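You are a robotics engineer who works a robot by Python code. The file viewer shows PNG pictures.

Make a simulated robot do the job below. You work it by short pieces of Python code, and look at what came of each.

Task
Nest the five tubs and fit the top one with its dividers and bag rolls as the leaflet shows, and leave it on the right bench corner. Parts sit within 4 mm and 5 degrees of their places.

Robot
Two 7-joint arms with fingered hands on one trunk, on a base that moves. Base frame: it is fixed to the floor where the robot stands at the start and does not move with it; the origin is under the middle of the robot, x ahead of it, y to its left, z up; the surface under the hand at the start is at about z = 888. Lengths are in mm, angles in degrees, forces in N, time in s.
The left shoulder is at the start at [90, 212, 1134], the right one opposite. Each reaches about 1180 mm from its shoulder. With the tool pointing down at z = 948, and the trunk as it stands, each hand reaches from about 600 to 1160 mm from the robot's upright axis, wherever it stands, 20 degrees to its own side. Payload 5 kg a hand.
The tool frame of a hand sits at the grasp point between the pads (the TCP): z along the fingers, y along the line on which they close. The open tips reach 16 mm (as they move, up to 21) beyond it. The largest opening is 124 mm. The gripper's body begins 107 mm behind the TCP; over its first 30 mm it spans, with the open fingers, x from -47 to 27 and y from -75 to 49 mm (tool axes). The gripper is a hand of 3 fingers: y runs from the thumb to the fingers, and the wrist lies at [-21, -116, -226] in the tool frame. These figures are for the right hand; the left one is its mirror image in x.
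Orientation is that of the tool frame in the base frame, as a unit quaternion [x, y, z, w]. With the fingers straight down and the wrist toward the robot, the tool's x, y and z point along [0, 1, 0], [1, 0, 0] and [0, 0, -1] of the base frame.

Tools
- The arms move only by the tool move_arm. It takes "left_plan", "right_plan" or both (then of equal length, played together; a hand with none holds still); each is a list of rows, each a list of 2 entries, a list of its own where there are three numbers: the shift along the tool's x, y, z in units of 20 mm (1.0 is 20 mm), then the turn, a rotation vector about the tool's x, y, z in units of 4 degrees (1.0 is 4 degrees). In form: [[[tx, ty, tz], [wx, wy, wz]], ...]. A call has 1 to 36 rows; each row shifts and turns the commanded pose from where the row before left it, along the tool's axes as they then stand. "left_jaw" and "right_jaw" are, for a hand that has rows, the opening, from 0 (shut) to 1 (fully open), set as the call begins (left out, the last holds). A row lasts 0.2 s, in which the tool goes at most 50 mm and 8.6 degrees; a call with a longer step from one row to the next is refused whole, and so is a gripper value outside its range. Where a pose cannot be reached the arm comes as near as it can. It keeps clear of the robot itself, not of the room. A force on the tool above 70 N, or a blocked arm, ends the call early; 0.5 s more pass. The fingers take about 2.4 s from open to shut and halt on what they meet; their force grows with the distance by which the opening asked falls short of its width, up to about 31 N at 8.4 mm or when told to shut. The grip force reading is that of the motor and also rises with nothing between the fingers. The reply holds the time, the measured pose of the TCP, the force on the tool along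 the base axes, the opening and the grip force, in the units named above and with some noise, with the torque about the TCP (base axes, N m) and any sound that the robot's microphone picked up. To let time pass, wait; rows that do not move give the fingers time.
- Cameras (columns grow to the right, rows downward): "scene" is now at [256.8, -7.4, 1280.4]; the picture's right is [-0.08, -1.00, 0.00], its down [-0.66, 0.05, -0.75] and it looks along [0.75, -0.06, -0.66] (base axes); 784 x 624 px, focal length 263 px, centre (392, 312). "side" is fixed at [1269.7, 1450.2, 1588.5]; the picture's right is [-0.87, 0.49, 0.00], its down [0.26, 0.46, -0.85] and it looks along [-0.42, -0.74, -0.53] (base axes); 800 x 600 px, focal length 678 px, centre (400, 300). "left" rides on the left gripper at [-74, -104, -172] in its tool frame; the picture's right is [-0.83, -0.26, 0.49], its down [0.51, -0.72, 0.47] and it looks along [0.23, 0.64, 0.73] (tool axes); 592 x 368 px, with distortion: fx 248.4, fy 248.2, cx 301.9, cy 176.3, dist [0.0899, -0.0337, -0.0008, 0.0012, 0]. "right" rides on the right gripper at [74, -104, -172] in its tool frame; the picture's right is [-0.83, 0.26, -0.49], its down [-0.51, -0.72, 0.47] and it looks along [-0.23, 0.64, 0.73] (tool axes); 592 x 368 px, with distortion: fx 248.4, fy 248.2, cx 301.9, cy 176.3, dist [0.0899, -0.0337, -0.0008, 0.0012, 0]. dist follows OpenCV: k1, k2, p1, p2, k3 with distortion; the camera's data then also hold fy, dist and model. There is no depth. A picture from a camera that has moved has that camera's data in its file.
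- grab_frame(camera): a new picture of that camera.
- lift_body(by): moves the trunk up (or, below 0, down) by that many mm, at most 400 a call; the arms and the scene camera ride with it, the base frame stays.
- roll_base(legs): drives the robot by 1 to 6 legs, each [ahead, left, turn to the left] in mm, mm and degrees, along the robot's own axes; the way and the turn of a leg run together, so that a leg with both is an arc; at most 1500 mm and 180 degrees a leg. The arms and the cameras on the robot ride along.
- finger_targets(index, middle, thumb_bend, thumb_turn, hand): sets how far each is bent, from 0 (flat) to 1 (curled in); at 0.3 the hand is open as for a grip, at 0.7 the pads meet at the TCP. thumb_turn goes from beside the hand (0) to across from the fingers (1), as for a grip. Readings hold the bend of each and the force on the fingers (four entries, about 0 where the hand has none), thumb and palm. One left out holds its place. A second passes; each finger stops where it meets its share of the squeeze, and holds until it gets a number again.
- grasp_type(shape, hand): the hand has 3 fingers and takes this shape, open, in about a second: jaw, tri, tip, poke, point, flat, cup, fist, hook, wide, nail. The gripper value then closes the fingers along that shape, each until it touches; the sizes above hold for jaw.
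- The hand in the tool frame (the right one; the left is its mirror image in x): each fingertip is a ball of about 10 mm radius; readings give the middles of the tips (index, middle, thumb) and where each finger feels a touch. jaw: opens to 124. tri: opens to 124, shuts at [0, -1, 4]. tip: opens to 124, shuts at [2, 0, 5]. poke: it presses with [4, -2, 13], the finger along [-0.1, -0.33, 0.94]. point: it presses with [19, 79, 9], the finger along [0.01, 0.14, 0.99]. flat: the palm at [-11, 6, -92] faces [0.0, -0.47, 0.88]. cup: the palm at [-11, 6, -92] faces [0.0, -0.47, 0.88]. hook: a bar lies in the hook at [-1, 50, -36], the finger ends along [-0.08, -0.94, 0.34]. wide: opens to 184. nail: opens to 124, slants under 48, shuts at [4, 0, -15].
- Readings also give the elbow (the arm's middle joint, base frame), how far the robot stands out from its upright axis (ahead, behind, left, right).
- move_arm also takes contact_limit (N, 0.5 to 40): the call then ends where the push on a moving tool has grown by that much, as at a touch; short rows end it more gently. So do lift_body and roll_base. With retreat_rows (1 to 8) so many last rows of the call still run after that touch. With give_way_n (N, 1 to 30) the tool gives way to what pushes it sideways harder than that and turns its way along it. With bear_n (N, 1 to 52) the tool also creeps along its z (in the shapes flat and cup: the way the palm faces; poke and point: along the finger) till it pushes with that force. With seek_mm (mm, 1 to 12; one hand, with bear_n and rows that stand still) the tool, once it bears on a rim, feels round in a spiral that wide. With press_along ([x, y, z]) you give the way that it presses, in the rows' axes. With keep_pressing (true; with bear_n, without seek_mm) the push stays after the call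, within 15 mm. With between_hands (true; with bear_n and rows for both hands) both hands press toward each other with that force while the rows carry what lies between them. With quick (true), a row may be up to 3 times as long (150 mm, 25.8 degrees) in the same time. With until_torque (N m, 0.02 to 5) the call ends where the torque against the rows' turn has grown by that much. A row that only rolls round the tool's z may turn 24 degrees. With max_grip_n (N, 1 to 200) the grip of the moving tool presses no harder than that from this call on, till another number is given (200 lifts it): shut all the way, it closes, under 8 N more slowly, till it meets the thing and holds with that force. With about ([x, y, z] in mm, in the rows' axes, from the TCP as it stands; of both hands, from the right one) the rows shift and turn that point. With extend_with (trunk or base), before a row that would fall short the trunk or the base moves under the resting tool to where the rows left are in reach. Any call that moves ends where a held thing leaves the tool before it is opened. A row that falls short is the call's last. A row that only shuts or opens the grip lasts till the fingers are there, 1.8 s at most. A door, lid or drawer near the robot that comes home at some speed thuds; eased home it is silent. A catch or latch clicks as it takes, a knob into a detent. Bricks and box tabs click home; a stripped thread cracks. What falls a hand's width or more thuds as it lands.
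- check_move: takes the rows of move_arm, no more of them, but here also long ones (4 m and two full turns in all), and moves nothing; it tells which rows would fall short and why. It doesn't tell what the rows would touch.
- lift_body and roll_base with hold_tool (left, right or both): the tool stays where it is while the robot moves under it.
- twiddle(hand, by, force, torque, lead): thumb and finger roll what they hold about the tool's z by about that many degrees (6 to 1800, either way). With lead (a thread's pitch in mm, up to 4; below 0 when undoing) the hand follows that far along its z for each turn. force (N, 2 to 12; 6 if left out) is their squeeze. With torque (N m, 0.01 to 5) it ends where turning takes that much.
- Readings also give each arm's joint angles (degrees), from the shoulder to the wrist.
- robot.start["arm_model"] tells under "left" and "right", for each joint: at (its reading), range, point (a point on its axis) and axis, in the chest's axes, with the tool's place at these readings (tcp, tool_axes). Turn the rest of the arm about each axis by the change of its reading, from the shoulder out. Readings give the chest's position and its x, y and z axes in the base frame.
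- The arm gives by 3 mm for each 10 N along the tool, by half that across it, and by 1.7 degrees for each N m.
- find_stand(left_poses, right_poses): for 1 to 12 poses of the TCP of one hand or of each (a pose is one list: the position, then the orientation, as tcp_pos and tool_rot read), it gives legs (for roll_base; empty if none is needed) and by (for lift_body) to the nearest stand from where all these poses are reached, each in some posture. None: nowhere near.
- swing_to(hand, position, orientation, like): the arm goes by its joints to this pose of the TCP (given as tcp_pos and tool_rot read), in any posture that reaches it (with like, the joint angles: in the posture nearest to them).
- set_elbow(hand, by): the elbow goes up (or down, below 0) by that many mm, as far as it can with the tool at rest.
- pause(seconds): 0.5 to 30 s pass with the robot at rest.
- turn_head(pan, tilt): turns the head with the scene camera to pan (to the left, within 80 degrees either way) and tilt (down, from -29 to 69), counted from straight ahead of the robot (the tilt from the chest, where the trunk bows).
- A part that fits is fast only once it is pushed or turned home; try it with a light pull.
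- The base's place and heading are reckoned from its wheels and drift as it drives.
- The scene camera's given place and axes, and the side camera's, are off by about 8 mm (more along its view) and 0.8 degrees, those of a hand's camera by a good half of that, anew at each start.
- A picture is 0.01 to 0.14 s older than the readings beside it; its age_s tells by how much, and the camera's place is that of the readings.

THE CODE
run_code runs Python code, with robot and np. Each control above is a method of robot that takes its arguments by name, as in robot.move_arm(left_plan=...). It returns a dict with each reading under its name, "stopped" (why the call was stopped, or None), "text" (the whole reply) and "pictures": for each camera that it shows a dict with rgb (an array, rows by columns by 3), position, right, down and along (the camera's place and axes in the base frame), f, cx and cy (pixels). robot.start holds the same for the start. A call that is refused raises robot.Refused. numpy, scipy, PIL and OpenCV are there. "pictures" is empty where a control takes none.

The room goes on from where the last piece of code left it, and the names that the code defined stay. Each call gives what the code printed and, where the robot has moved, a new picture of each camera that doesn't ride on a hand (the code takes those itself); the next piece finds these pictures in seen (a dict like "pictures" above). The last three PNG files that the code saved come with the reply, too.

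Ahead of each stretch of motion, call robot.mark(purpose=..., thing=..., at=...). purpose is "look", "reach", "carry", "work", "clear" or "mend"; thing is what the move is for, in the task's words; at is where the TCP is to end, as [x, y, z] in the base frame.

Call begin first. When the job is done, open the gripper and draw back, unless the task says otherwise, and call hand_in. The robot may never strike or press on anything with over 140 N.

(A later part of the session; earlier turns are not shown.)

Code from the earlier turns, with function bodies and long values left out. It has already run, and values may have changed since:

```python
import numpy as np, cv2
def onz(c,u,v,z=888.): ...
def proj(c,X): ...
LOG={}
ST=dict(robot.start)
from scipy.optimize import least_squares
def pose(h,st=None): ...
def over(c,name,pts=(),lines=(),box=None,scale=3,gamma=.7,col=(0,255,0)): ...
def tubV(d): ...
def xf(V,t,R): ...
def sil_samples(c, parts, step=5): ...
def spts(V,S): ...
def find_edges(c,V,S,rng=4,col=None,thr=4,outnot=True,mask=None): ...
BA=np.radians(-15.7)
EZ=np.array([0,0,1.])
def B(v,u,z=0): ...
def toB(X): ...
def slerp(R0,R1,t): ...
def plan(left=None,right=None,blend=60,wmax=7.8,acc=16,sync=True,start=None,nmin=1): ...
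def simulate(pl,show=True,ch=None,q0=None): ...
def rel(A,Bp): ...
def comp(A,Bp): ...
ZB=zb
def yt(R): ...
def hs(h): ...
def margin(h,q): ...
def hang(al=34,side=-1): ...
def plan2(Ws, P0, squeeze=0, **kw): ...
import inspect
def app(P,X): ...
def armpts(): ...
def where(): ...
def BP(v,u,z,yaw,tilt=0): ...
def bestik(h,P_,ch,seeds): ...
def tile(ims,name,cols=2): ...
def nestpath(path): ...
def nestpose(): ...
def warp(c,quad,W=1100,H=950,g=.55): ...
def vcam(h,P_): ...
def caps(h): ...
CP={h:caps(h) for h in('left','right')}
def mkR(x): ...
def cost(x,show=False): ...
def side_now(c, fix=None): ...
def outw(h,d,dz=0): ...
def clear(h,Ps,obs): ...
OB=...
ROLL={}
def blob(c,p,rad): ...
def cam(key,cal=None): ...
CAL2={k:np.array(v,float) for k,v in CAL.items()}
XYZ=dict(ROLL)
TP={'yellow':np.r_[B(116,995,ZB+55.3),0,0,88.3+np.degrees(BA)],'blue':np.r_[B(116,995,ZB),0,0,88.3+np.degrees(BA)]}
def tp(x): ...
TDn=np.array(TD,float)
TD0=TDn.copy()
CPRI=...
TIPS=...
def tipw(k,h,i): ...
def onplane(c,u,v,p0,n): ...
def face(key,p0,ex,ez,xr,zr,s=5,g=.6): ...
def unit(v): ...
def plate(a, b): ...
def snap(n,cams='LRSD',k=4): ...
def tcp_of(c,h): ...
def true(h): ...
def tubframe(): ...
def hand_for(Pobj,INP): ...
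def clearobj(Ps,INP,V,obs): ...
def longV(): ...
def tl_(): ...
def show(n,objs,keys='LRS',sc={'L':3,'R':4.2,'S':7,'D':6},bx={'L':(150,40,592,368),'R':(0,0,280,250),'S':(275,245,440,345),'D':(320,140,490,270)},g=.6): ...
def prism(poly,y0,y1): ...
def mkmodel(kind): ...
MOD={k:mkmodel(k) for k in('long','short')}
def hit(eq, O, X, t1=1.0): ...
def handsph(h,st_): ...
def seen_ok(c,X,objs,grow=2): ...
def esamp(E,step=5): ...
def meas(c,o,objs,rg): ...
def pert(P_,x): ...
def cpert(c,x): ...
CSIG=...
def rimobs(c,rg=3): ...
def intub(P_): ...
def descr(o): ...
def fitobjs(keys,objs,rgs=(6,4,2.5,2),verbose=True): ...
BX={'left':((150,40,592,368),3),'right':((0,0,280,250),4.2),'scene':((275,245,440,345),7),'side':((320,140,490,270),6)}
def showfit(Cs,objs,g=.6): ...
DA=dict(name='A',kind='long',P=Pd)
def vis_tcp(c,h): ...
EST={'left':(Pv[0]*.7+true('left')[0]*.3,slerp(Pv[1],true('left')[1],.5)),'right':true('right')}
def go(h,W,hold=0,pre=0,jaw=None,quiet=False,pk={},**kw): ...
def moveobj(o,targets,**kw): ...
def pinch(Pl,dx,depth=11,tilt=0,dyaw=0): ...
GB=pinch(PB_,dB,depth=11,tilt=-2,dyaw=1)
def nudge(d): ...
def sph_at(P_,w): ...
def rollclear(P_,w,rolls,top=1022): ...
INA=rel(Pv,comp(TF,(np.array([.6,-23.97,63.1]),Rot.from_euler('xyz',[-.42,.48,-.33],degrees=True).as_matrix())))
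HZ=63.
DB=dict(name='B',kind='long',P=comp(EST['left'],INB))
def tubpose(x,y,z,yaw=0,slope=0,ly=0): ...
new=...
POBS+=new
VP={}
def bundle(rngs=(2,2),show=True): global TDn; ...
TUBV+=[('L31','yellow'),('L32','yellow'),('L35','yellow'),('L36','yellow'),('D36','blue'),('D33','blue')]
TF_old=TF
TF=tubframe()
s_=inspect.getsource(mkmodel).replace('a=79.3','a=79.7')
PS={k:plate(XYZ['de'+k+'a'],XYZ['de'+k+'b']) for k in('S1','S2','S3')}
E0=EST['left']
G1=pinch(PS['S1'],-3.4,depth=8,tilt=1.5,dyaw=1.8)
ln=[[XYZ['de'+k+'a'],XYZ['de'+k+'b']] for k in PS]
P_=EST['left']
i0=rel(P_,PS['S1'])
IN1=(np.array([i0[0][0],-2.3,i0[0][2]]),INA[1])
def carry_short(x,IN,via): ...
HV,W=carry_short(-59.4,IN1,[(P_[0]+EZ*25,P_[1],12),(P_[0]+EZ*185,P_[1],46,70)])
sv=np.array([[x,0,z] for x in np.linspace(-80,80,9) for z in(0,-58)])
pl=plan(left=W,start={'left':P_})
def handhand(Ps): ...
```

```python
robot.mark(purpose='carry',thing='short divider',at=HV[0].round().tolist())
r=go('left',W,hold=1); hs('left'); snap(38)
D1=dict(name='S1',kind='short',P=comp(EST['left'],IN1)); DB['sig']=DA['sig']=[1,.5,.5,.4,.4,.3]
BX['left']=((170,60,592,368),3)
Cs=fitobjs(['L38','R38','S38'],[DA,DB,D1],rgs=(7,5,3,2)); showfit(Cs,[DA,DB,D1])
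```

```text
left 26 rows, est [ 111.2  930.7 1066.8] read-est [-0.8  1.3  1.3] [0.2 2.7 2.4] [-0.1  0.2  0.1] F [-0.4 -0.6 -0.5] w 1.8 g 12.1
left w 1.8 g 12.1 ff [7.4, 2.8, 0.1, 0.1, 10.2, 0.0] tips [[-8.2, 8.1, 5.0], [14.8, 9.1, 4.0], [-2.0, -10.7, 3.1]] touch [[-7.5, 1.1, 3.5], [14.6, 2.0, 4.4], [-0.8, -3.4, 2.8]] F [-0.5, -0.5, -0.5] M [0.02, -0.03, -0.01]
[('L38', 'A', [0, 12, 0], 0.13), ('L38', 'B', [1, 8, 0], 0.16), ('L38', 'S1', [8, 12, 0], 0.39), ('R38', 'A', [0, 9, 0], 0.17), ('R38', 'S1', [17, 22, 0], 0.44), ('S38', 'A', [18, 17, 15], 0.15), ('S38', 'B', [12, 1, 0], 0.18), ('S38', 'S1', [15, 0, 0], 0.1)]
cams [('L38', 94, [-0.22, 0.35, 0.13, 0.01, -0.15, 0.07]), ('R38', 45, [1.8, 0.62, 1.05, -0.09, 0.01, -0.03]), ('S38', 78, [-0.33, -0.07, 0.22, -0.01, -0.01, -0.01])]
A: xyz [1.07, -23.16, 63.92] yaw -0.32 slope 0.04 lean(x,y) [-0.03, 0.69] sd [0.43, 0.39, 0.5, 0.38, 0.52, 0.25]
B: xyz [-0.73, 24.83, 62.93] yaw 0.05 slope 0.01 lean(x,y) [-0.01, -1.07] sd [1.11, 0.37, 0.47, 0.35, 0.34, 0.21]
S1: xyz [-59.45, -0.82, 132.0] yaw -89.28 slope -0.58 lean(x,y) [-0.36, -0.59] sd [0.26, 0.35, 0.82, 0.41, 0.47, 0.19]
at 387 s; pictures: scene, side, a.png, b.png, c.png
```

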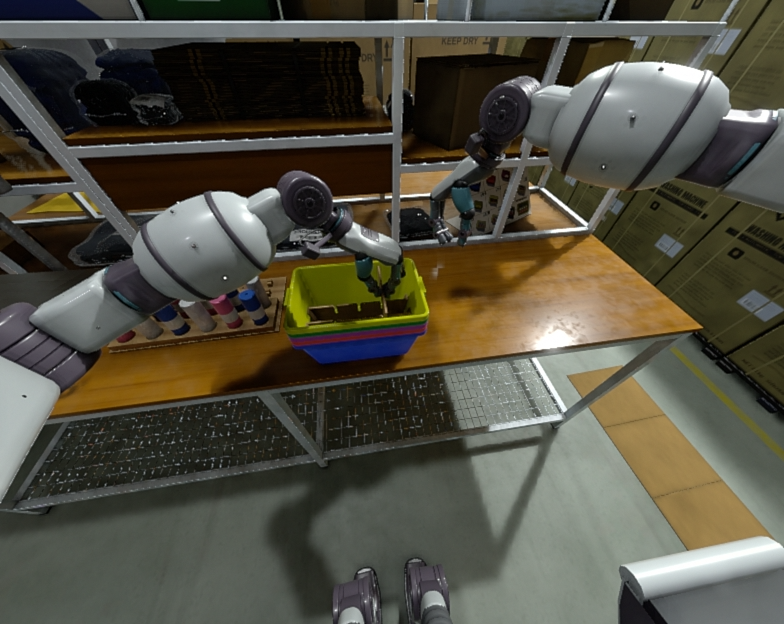

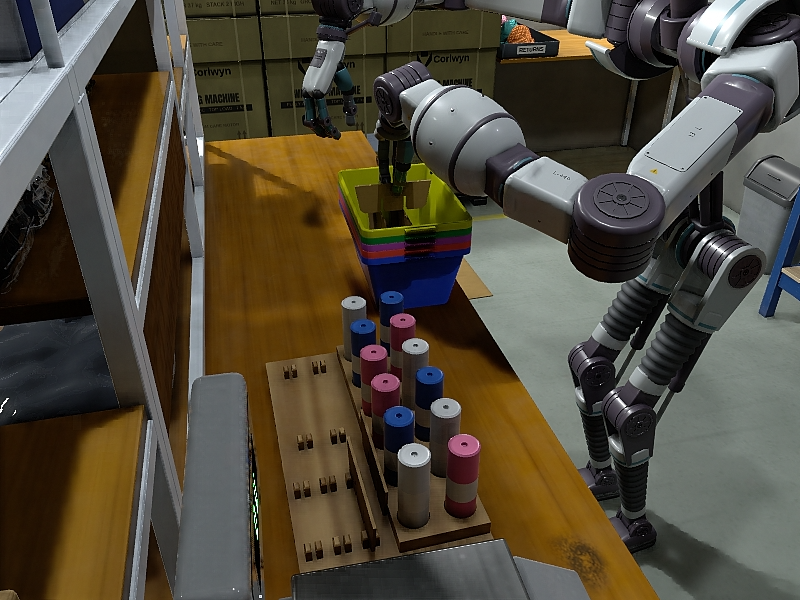

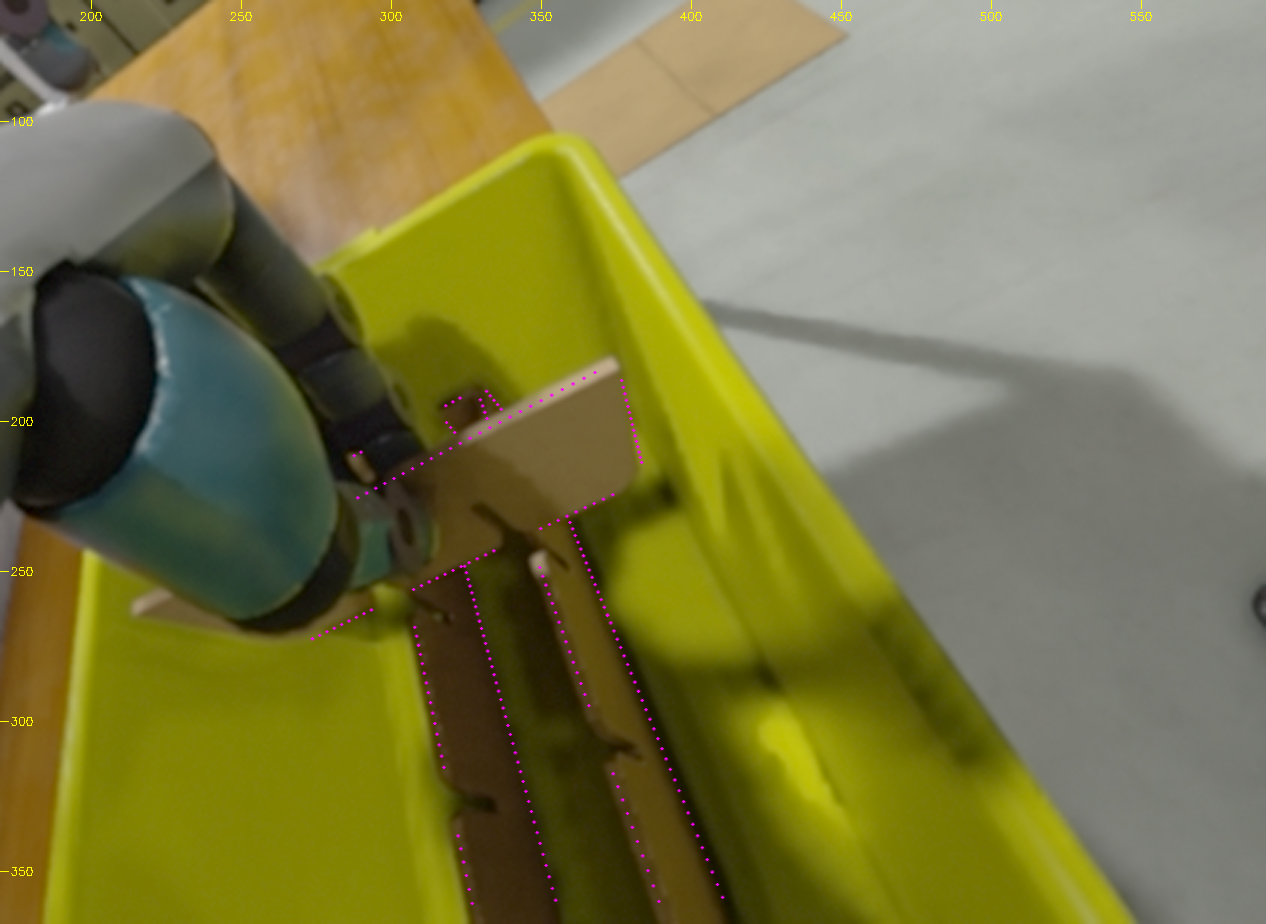

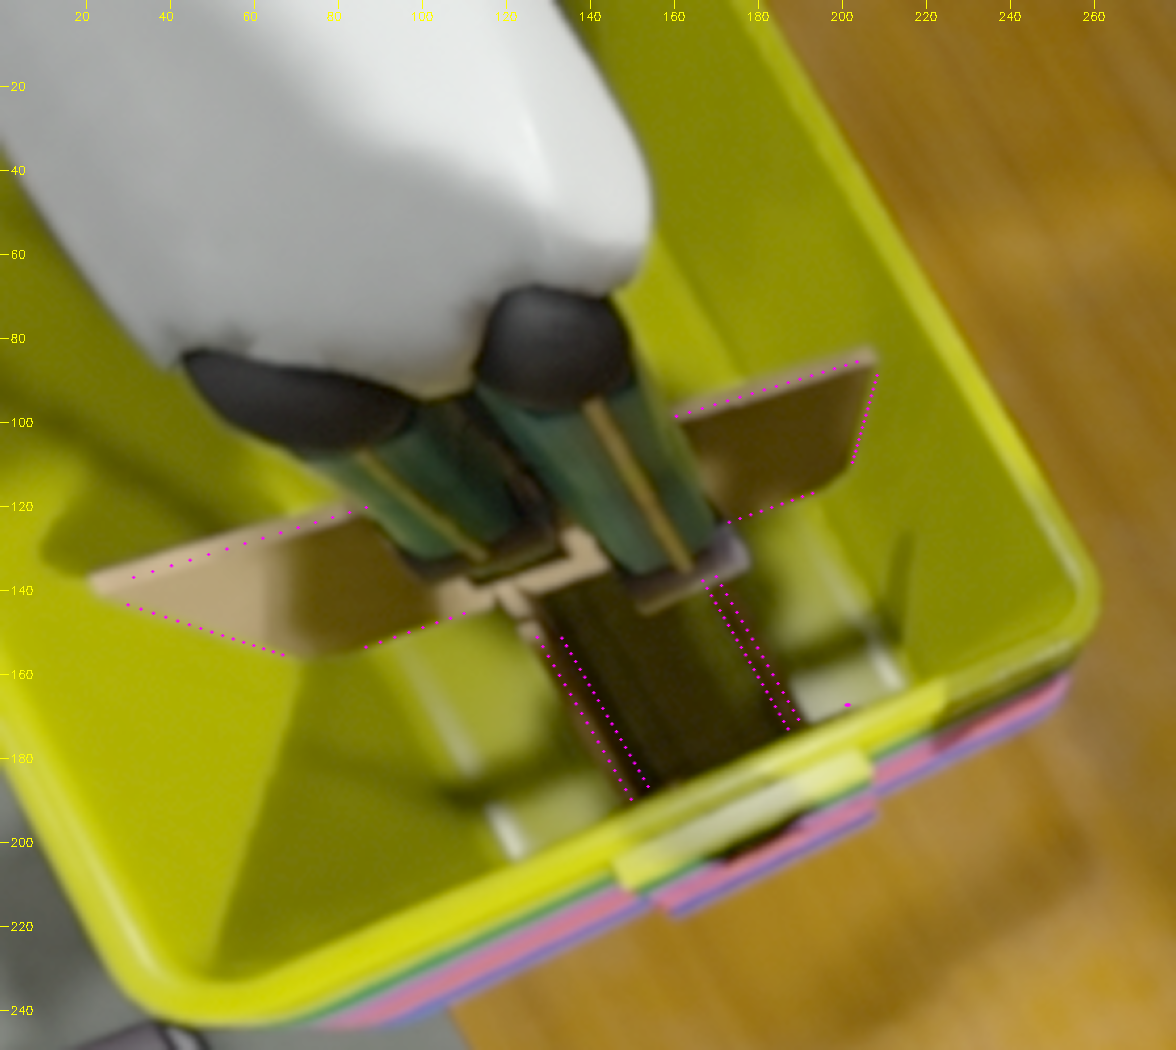

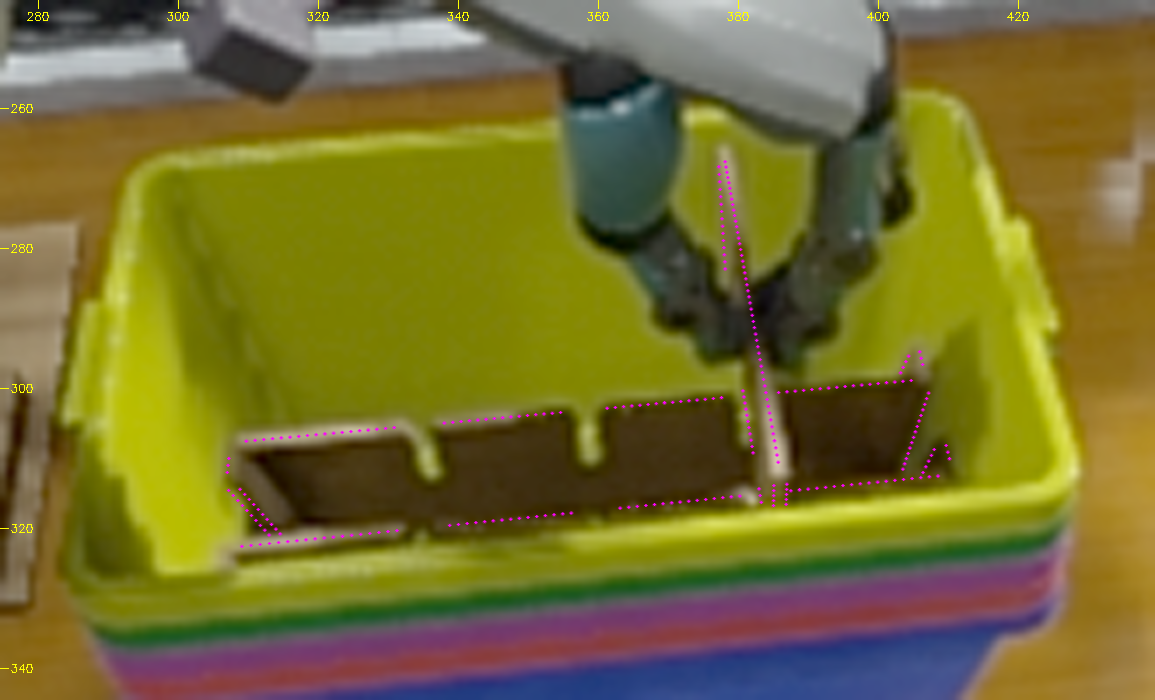

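```python
CSIG['side']=[.7,.7,.7,.03,.03,.03]
import copy
for a_ in(79.7,80.7,81.7):
    exec(s_.replace('a=79.7',f'a={a_}')); MOD['short']=mkmodel('short'); o=[copy.deepcopy(d) for d in(DA,DB,D1)]
    print(a_); Cs=fitobjs(['L38','R38','S38','D38'],o,rgs=(3,2))
c=Cs[3]; tile([face('D38',D1['P'][0]+D1['P'][1][:,1]*2,-D1['P'][1][:,0],D1['P'][1][:,2],(-95,95),(-95,10),7)],'a.png',1)
```

```text
79.7
[('L38', 'A', [0, 14, 0], 0.16), ('L38', 'B', [1, 7, 0], 0.25), ('L38', 'S1', [8, 12, 0], 0.32), ('R38', 'A', [0, 8, 0], 0.15), ('R38', 'S1', [12, 21, 0], 0.48), ('S38', 'A', [17, 17, 13], 0.14), ('S38', 'B', [12, 1, 0], 0.17), ('S38', 'S1', [15, 0, 0], 0.06), ('D38', 'A', [5, 13, 0], 0.2), ('D38', 'B', [2, 0, 0], 0.47), ('D38', 'S1', [15, 33, 10], 0.21)]
cams [('L38', 94, [-0.2, 0.2, 0.3, 0.0, -0.13, 0.11]), ('R38', 45, [0.27, 0.46, 0.13, 0.01, 0.28, -0.08]), ('S38', 75, [-0.22, -0.07, 0.1, -0.01, -0.01, 0.0]), ('D38', 30, [-0.26, -0.01, -0.13, 0.0, -0.01, -0.01])]
A: xyz [0.47, -23.4, 63.13] yaw 0.41 slope 1.25 lean(x,y) [-1.25, 0.41] sd [0.45, 0.48, 0.76, 0.49, 0.57, 0.3]
B: xyz [-0.5, 24.86, 62.86] yaw 0.00 slope 0.07 lean(x,y) [-0.07, -1.12] sd [0.95, 0.34, 0.47, 0.35, 0.34, 0.2]
S1: xyz [-59.69, -0.4, 133.22] yaw -89.40 slope 0.48 lean(x,y) [-0.92, 0.47] sd [0.22, 0.35, 0.48, 0.44, 0.27, 0.18]
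80.7
[('L38', 'A', [0, 17, 0], 0.16), ('L38', 'B', [1, 7, 0], 0.25), ('L38', 'S1', [8, 11, 0], 0.18), ('R38', 'A', [0, 8, 0], 0.17), ('R38', 'S1', [12, 12, 0], 0.11), ('S38', 'A', [17, 16, 12], 0.16), ('S38', 'B', [12, 1, 0], 0.17), ('S38', 'S1', [16, 0, 0], 0.09), ('D38', 'A', [4, 13, 0], 0.2), ('D38', 'B', [2, 0, 0], 0.95), ('D38', 'S1', [15, 33, 10], 0.19)]
cams [('L38', 94, [-0.3, 0.15, 0.29, -0.02, -0.12, 0.08]), ('R38', 44, [0.58, 7.47, 2.35, 1.61, 0.06, -0.01]), ('S38', 78, [-0.25, -0.07, 0.16, -0.01, -0.01, -0.0]), ('D38', 29, [-1.13, 2.28, -16.06, -0.01, -0.01, -0.0])]
A: xyz [0.1, -23.62, 61.82] yaw 1.15 slope 2.67 lean(x,y) [-2.68, 0.39] sd [0.5, 0.69, 0.87, 0.59, 0.69, 0.34]
B: xyz [-0.45, 24.87, 62.88] yaw 0.02 slope 0.06 lean(x,y) [-0.06, -1.13] sd [0.98, 0.34, 0.47, 0.35, 0.34, 0.2]
S1: xyz [-59.44, -1.46, 133.78] yaw -89.12 slope 1.02 lean(x,y) [-1.82, 0.99] sd [0.19, 0.39, 0.62, 0.37, 0.25, 0.17]
81.7
[('L38', 'A', [0, 15, 0], 0.14), ('L38', 'B', [1, 7, 0], 0.25), ('L38', 'S1', [8, 10, 0], 0.14), ('R38', 'A', [0, 8, 0], 0.15), ('R38', 'S1', [12, 13, 0], 0.1), ('S38', 'A', [17, 17, 13], 0.14), ('S38', 'B', [12, 1, 0], 0.18), ('S38', 'S1', [16, 0, 0], 0.17), ('D38', 'A', [4, 13, 0], 0.19), ('D38', 'B', [2, 0, 0], 0.32), ('D38', 'S1', [16, 17, 10], 0.28)]
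cams [('L38', 95, [-0.39, 0.43, -0.01, 0.0, -0.11, 0.03]), ('R38', 43, [0.42, 0.47, 0.16, 0.0, 0.24, -0.08]), ('S38', 79, [-0.27, -0.07, 0.14, -0.01, -0.0, 0.0]), ('D38', 28, [-0.14, -0.12, 0.09, 0.01, -0.0, -0.0])]
A: xyz [0.52, -23.26, 63.47] yaw 0.38 slope 1.09 lean(x,y) [-1.1, 0.37] sd [0.44, 0.42, 0.69, 0.48, 0.55, 0.28]
B: xyz [-0.4, 24.85, 62.87] yaw 0.03 slope 0.09 lean(x,y) [-0.08, -1.15] sd [1.0, 0.33, 0.46, 0.36, 0.34, 0.2]
S1: xyz [-59.68, -2.61, 133.4] yaw -89.69 slope 0.53 lean(x,y) [-0.44, 0.53] sd [0.18, 0.35, 0.48, 0.31, 0.22, 0.17]
at 387 s; pictures: a.png
```

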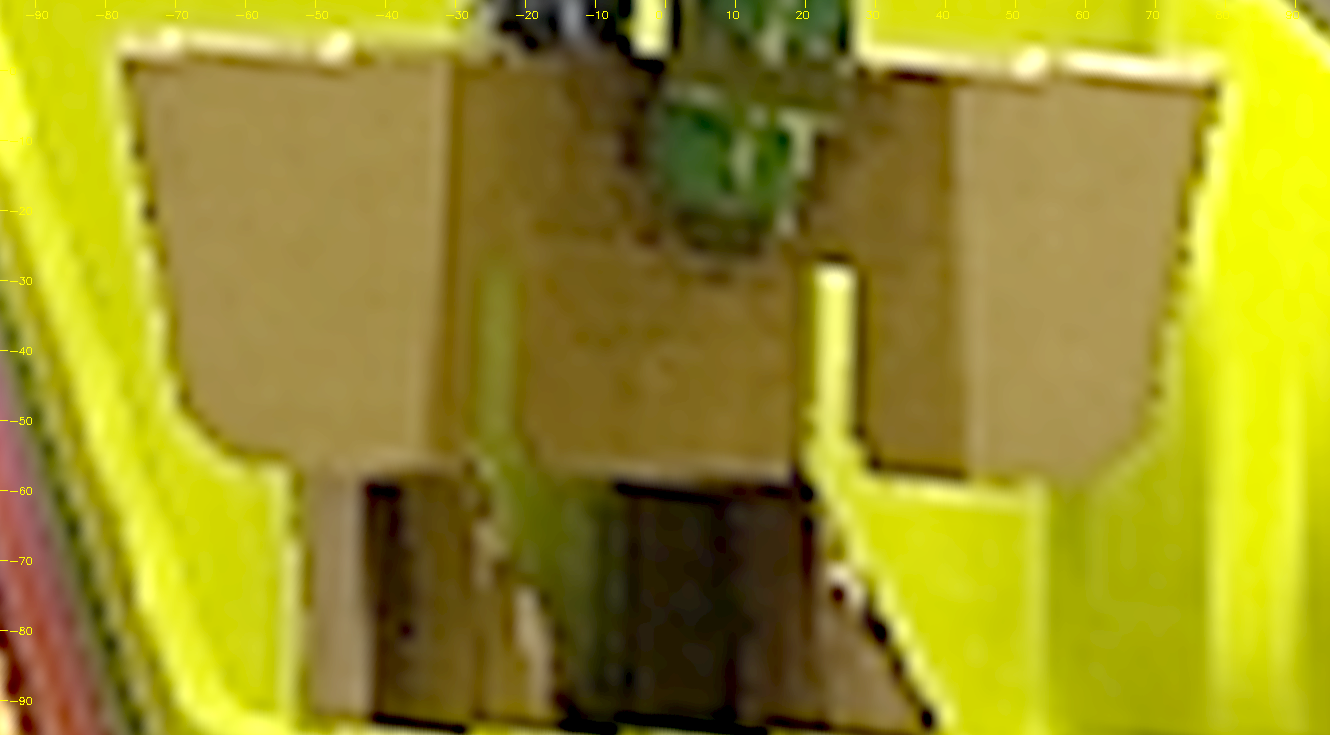

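```python
exec(s_); MOD['short']=mkmodel('short')
FS=inspect.getsource(fitobjs).replace("return np.concatenate(out+[((proj(c,X)-e)*n).sum(1)/.7 for c,(X,e,n) in zip(Cs,RO) if len(X)]+[x/sg])","d=np.concatenate(out+[((proj(c,X)-e)*n).sum(1)/.7 for c,(X,e,n) in zip(Cs,RO) if len(X)]); f=max(1,rg/2.5); return np.r_[np.sign(d)*f*np.sqrt(np.log1p((d/f)**2)),x/sg]").replace("loss='cauchy',f_scale=max(1,rg/2.5),","")
exec(FS); DB['sig']=DA['sig']=[.5,.3,.3,.2,.15,.15]
Cs=fitobjs(['L38','R38','S38','D38'],[DA,DB,D1],rgs=(3,2))
robot.mark(purpose='carry',thing='short divider',at=(EST['left'][0]-EZ*70).round().tolist())
r=moveobj(D1,[(tubpose(-59.4,.75,127,-89.2),3),(tubpose(-59.4,.75,112,-89.2),3.5),(tubpose(-59.4,.75,70,-89.2),5),(tubpose(-59.4,.75,61,-89.2),2.5)],contact_limit=4,pk=dict(blend=3)); hs('left'); print(descr(D1))
snap(39); Cs=fitobjs(['L39','R39','S39','D39'],[DA,DB,D1],rgs=(4,3,2)); showfit(Cs[:3],[DA,DB,D1])
```

```text
[('L38', 'A', [0, 10, 0], 0.2), ('L38', 'B', [1, 8, 0], 0.24), ('L38', 'S1', [8, 11, 0], 0.31), ('R38', 'A', [0, 8, 0], 0.04), ('R38', 'S1', [12, 21, 0], 0.35), ('S38', 'A', [18, 17, 13], 0.14), ('S38', 'B', [12, 1, 0], 0.18), ('S38', 'S1', [15, 0, 0], 0.12), ('D38', 'A', [4, 13, 0], 0.56), ('D38', 'B', [2, 0, 0], 0.31), ('D38', 'S1', [17, 33, 10], 0.21)]
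cams [('L38', 93, [-0.12, 0.21, 0.26, 0.0, -0.15, 0.12]), ('R38', 43, [0.93, 0.3, 0.31, 0.01, 0.1, -0.05]), ('S38', 83, [-0.29, -0.06, 0.14, -0.01, -0.01, -0.0]), ('D38', 30, [-0.17, -0.07, -0.03, 0.01, 0.0, -0.01])]
A: xyz [0.92, -23.37, 63.72] yaw -0.19 slope 0.11 lean(x,y) [-0.11, 0.61] sd [0.32, 0.2, 0.27, 0.18, 0.14, 0.12]
B: xyz [-0.67, 24.85, 62.91] yaw 0.03 slope 0.02 lean(x,y) [-0.02, -1.08] sd [0.47, 0.21, 0.28, 0.19, 0.14, 0.11]
S1: xyz [-59.47, -0.26, 133.65] yaw -89.50 slope 0.45 lean(x,y) [-0.86, 0.44] sd [0.19, 0.3, 0.4, 0.3, 0.2, 0.15]
STOPPED stopped in row 19 (left hand): the force on the tool changed by as much as was asked; the commanded pose now lies on the row's line, as far along as the tool got
left 19 rows, est [110.2 930.6 998.4] read-est [-2.  -1.3 -0.4] [-0.5 -0.   0.4] [-0.2 -0.1 -0.2] F [-0.8 -0.2  0.7] w 1.8 g 11.8
left w 1.8 g 11.8 ff [7.8, 2.9, 0.0, 0.0, 10.6, 0.0] tips [[-7.9, 6.9, 4.3], [15.3, 9.8, 4.1], [-2.0, -10.7, 3.1]] touch [[-7.9, 0.8, 4.1], [15.0, 2.3, 3.6], [-0.8, -3.0, 4.1]] F [-0.8, 0.0, 0.7] M [-0.02, 0.02, 0.03]
S1: xyz [-59.4, 0.75, 65.14] yaw -89.20 slope -0.00 lean(x,y) [0.0, 0.0]
[('L39', 'A', [0, 11, 4], 0.26), ('L39', 'B', [0, 9, 0], 0.62), ('L39', 'S1', [9, 13, 0], 0.25), ('R39', 'S1', [17, 15, 0], 0.4), ('S39', 'A', [19, 6, 10], 0.16), ('S39', 'B', [10, 0, 0], 0.34), ('S39', 'S1', [8, 0, 0], 0.09), ('D39', 'A', [0, 9, 0], 0.31), ('D39', 'S1', [15, 4, 0], 0.25)]
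cams [('L39', 35, [-1.12, 1.01, -1.23, -0.23, -0.05, 0.23]), ('R39', 46, [0.55, 0.17, 0.98, -0.01, 0.19, -0.02]), ('S39', 75, [-0.49, -0.1, 0.04, 0.0, -0.04, 0.02]), ('D39', 10, [0.31, 0.17, 0.1, -0.01, 0.02, 0.0])]
A: xyz [0.36, -22.89, 63.43] yaw -0.10 slope 0.12 lean(x,y) [-0.12, 0.3] sd [0.31, 0.24, 0.27, 0.19, 0.14, 0.13]
B: xyz [-0.71, 25.04, 62.74] yaw 0.11 slope -0.06 lean(x,y) [0.06, -1.0] sd [0.48, 0.24, 0.29, 0.19, 0.14, 0.12]
S1: xyz [-61.11, 1.13, 63.11] yaw -89.73 slope 0.33 lean(x,y) [-2.24, 0.32] sd [0.23, 0.33, 0.47, 0.35, 0.27, 0.18]
at 392 s; pictures: scene, side, a.png, b.png, c.png
```

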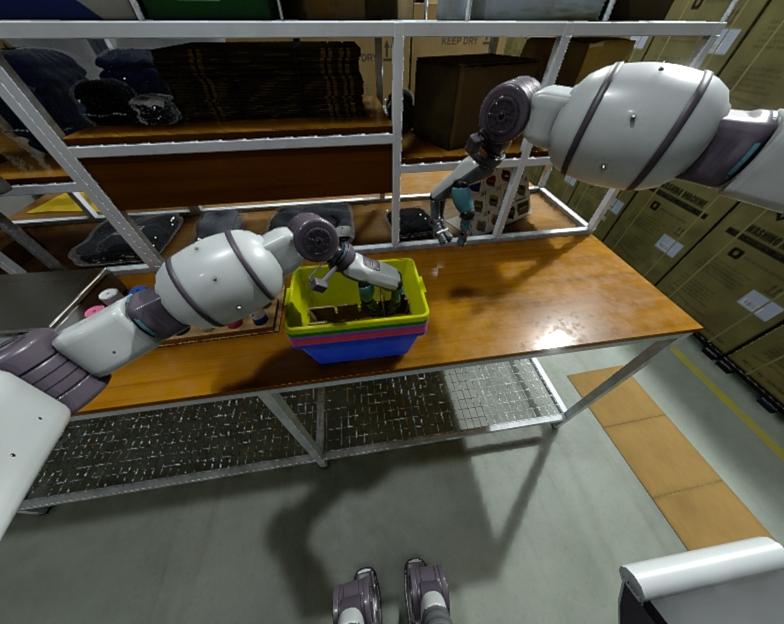

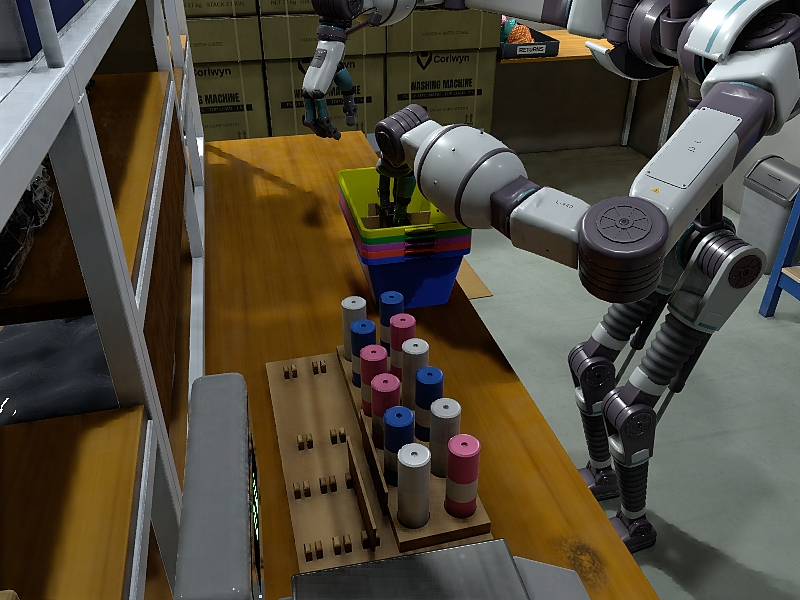

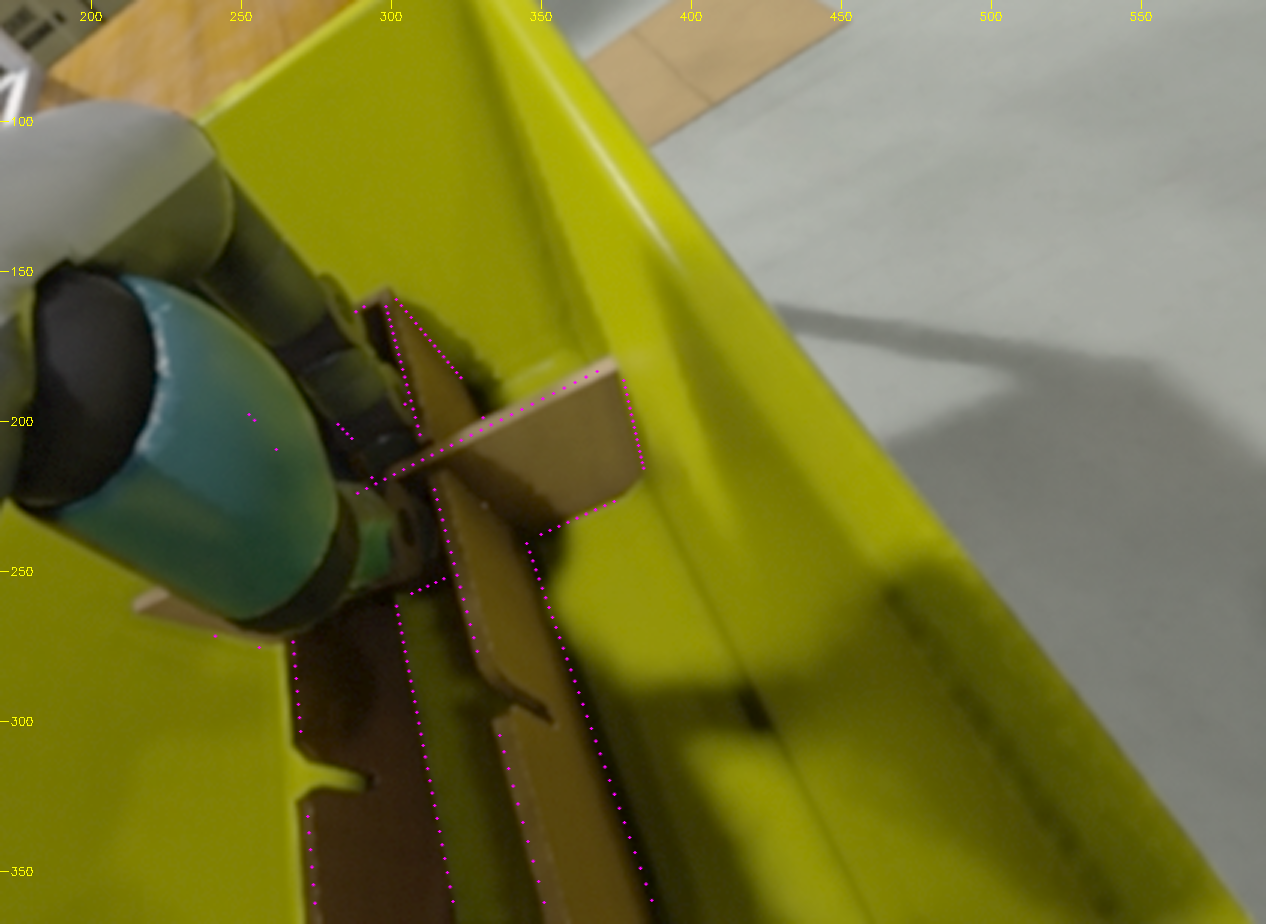

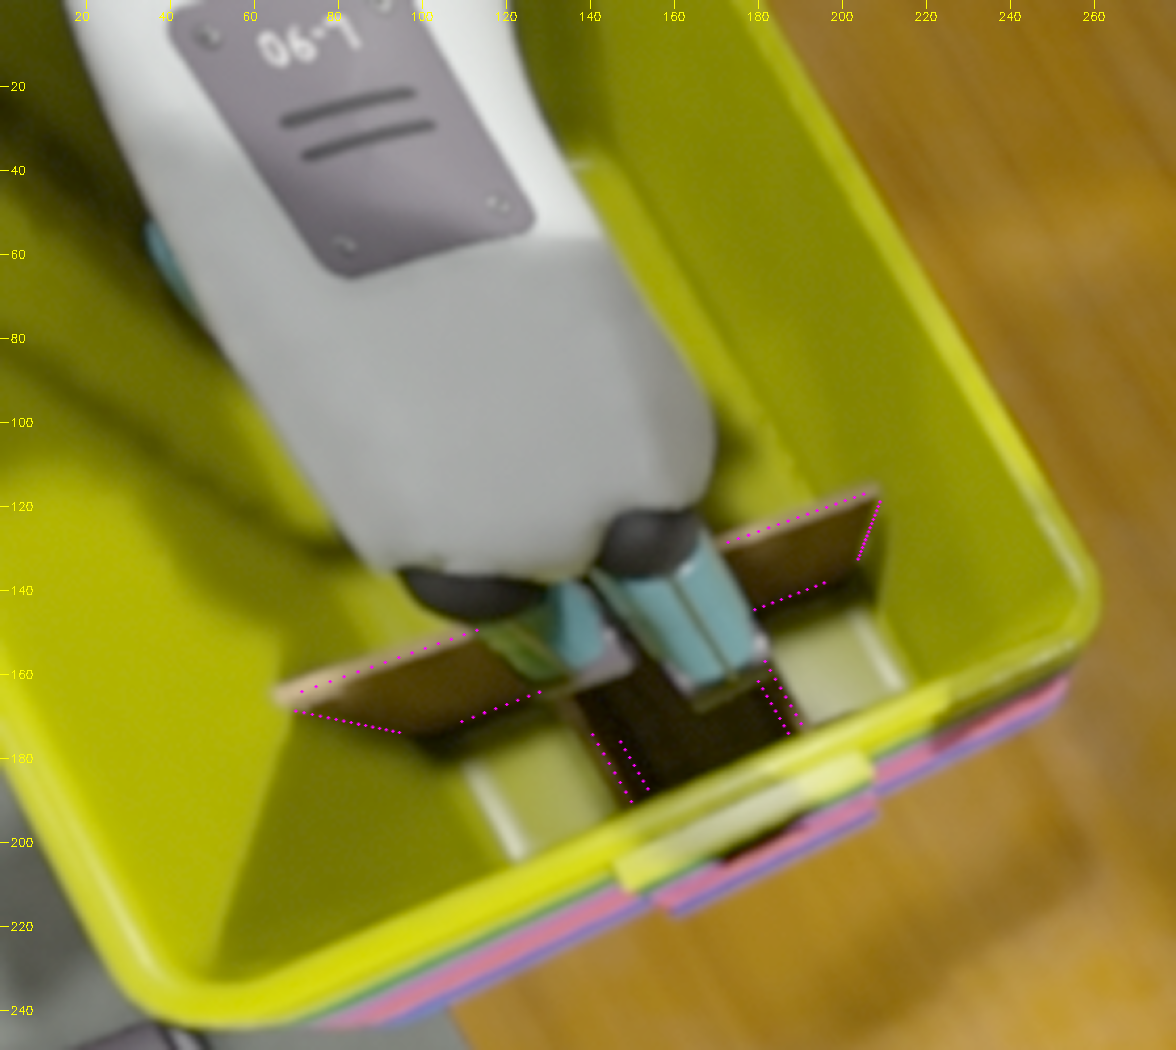

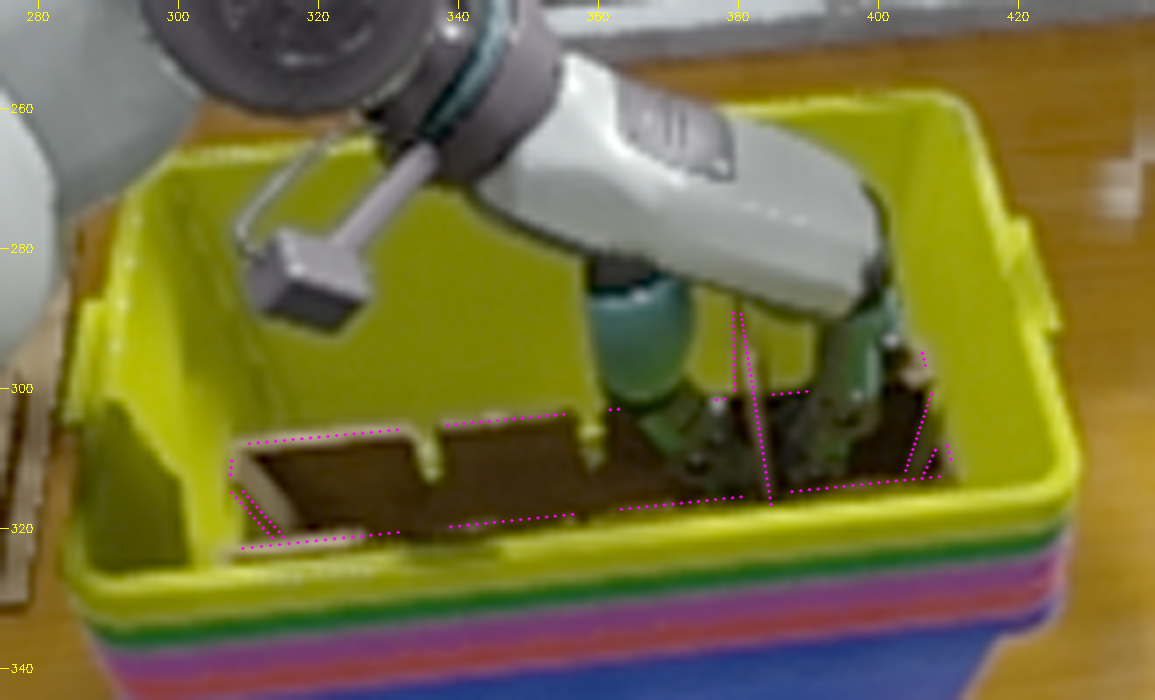

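```python
TRAY={n:XYZ[n] for n in ROLL}
for d in(-3.4,-1,1,3.3):
    print('S2',d,[rollclear(pinch(PS['S2'],d,depth=8,tilt=t,dyaw=1.8),14,TRAY) for t in(1.5,-3,-8)])
for d in(-16.4,):
    print('S3',d,[rollclear(pinch(PS['S3'],d,depth=8,tilt=t,dyaw=1.8),14,TRAY) for t in(1.5,-3,-8,-15,-25)])
c=cam('D36'); print([toB(onz(c,*p,899)).round(1) for p in((384.6,515.3),(372.3,551.3),(316,565.5))])
tile([face('D36',PS['S3'][0]+PS['S3'][1][:,0]*79.7,PS['S3'][1][:,1],unit(EZ+PS['S3'][1][:,0]*.194),(-25,25),(-70,10),10),face('D36',PS['S2'][0]+PS['S2'][1][:,0]*79.7,PS['S2'][1][:,1],unit(EZ+PS['S2'][1][:,0]*.194),(-25,25),(-70,10),10)],'a.png')
```

```text
S2 -3.4 [{'B5': -4.9, 'B6': 10.4}, {'B5': -1.8, 'B6': 12.8}, {'B5': 2.4, 'B6': 15.6}]
S2 -1 [{'B5': -2.8, 'B6': 8.2}, {'B5': 0.1, 'B6': 10.6}, {'B5': 4.2, 'B6': 13.6}]
S2 1 [{'B5': -1.0, 'B6': 6.4}, {'B5': 1.8, 'B6': 8.9}, {'B5': 5.7, 'B6': 11.9}]
S2 3.3 [{'B5': 1.1, 'B6': 4.4}, {'B5': 3.7, 'B6': 6.9}, {'B5': 7.5, 'B6': 10.1}]
S3 -16.4 [{'B4': 0.2, 'B5': 1.6}, {'B4': 0.0, 'B5': 1.4}, {'B4': -0.4, 'B5': 1.0}, {'B4': 0.6, 'B5': 1.9}, {'B4': 6.1, 'B5': 7.1}]
[array([ 292.1, 1602.5,  899. ]), array([ 319.2, 1652.5,  899. ]), array([ 388.5, 1655.5,  899. ])]
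at 392 s; pictures: a.png
```

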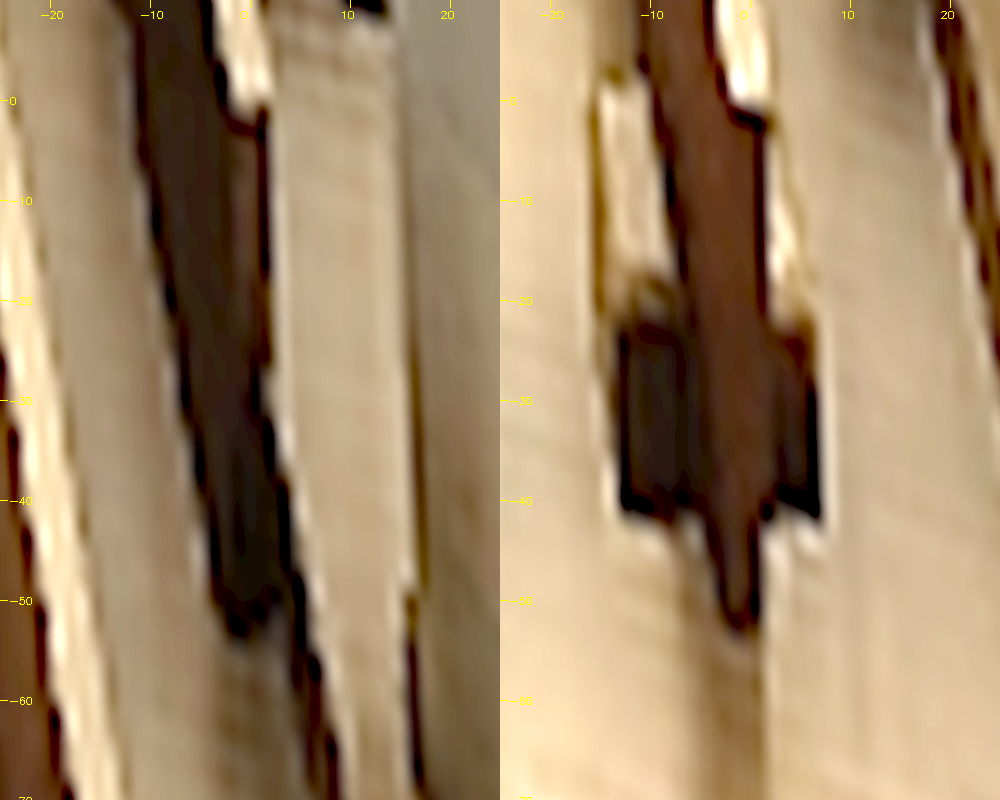

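```python
Pk=pose('left',LOG['D38']['state'])
a=face('D38',app(Pk,[0,-38,0]),Pk[1][:,0],-Pk[1][:,2],(-45,45),(-10,130),7)
Pk=pose('left',LOG['S31']['state']); b=face('S31',app(Pk,[0,-38,0]),Pk[1][:,0],-Pk[1][:,2],(-45,45),(-10,130),7)
Pk=pose('left',LOG['S39']['state']); c_=face('S39',app(Pk,[0,0,0]),Pk[1][:,1],-Pk[1][:,2],(-70,20),(-10,130),7)
tile([a,b,c_],'a.png',3)
```

```text
at 392 s; pictures: a.png
```

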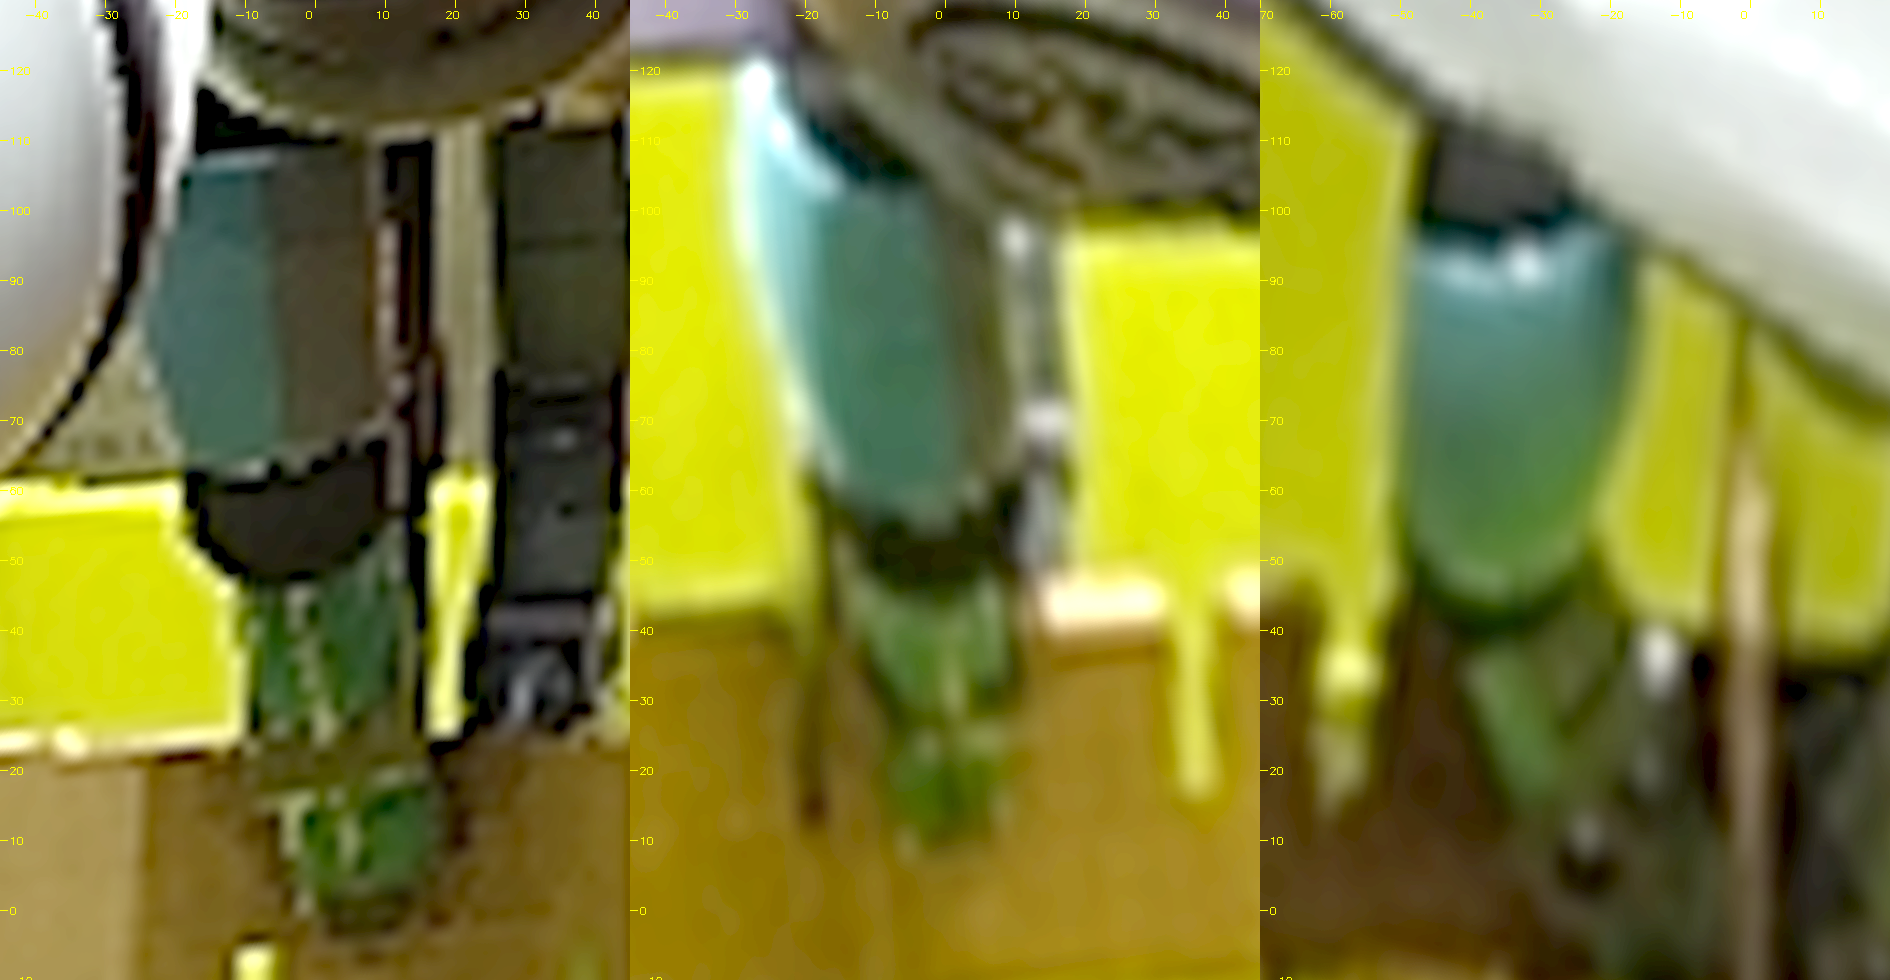

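```python
exec(inspect.getsource(handsph).replace("mcp=(0,-44+d*.5,-63)","mcp=(-4.5,-44+d*.5,-62)").replace("seg(ip,mcp,11,14); seg(mcp,(0,-32,-110),15,22)","seg(ip,mcp,11.5,11.5); seg(mcp,(-11,-34,-100),14.5,19)"))
print('B was',rollclear(GB,14,TRAY))
for d in(-3,-1,2,5):
    print('S2',d,[rollclear(pinch(PS['S2'],d,depth=7.5,tilt=t,dyaw=1.8),14,TRAY) for t in(-5,-10,-14,-18)])
for d in(-16,-13,-10):
    print('S3',d,[rollclear(pinch(PS['S3'],d,depth=7.5,tilt=t,dyaw=1.8),14,TRAY) for t in(2,-15,-20,-25,-30)])
```

```text
B was {'B2': 1.9, 'B3': 13.0}
S2 -3 [{'B5': -2.6, 'B6': 18.0}, {'B5': 2.2}, {'B5': 6.5}, {'B5': 11.2}]
S2 -1 [{'B5': -1.2, 'B6': 16.2}, {'B5': 3.4, 'B6': 19.2}, {'B5': 7.6}, {'B5': 12.2}]
S2 2 [{'B5': 1.0, 'B6': 13.6}, {'B5': 5.4, 'B6': 16.7}, {'B5': 9.5, 'B6': 19.7}, {'B5': 13.9}]
S2 5 [{'B5': 3.4, 'B6': 11.0}, {'B5': 7.6, 'B6': 14.2}, {'B5': 11.4, 'B6': 17.4}, {'B5': 15.7}]
S3 -16 [{'B4': -4.3, 'B5': 4.1}, {'B4': -3.0, 'B5': 5.6}, {'B4': -0.5, 'B5': 6.5}, {'B4': 3.0, 'B5': 7.7}, {'B4': 7.2, 'B5': 9.2}]
S3 -13 [{'B4': -1.6, 'B5': 1.1}, {'B4': -0.1, 'B5': 2.7}, {'B4': 2.2, 'B5': 3.8}, {'B4': 5.4, 'B5': 5.1}, {'B4': 9.4, 'B5': 6.7}]
S3 -10 [{'B4': 1.2, 'B5': -1.9}, {'B4': 2.8, 'B5': -0.1}, {'B4': 4.9, 'B5': 1.1}, {'B4': 8.0, 'B5': 2.5}, {'B4': 11.8, 'B5': 4.2}]
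at 392 s; pictures: none, as the robot has not moved
```

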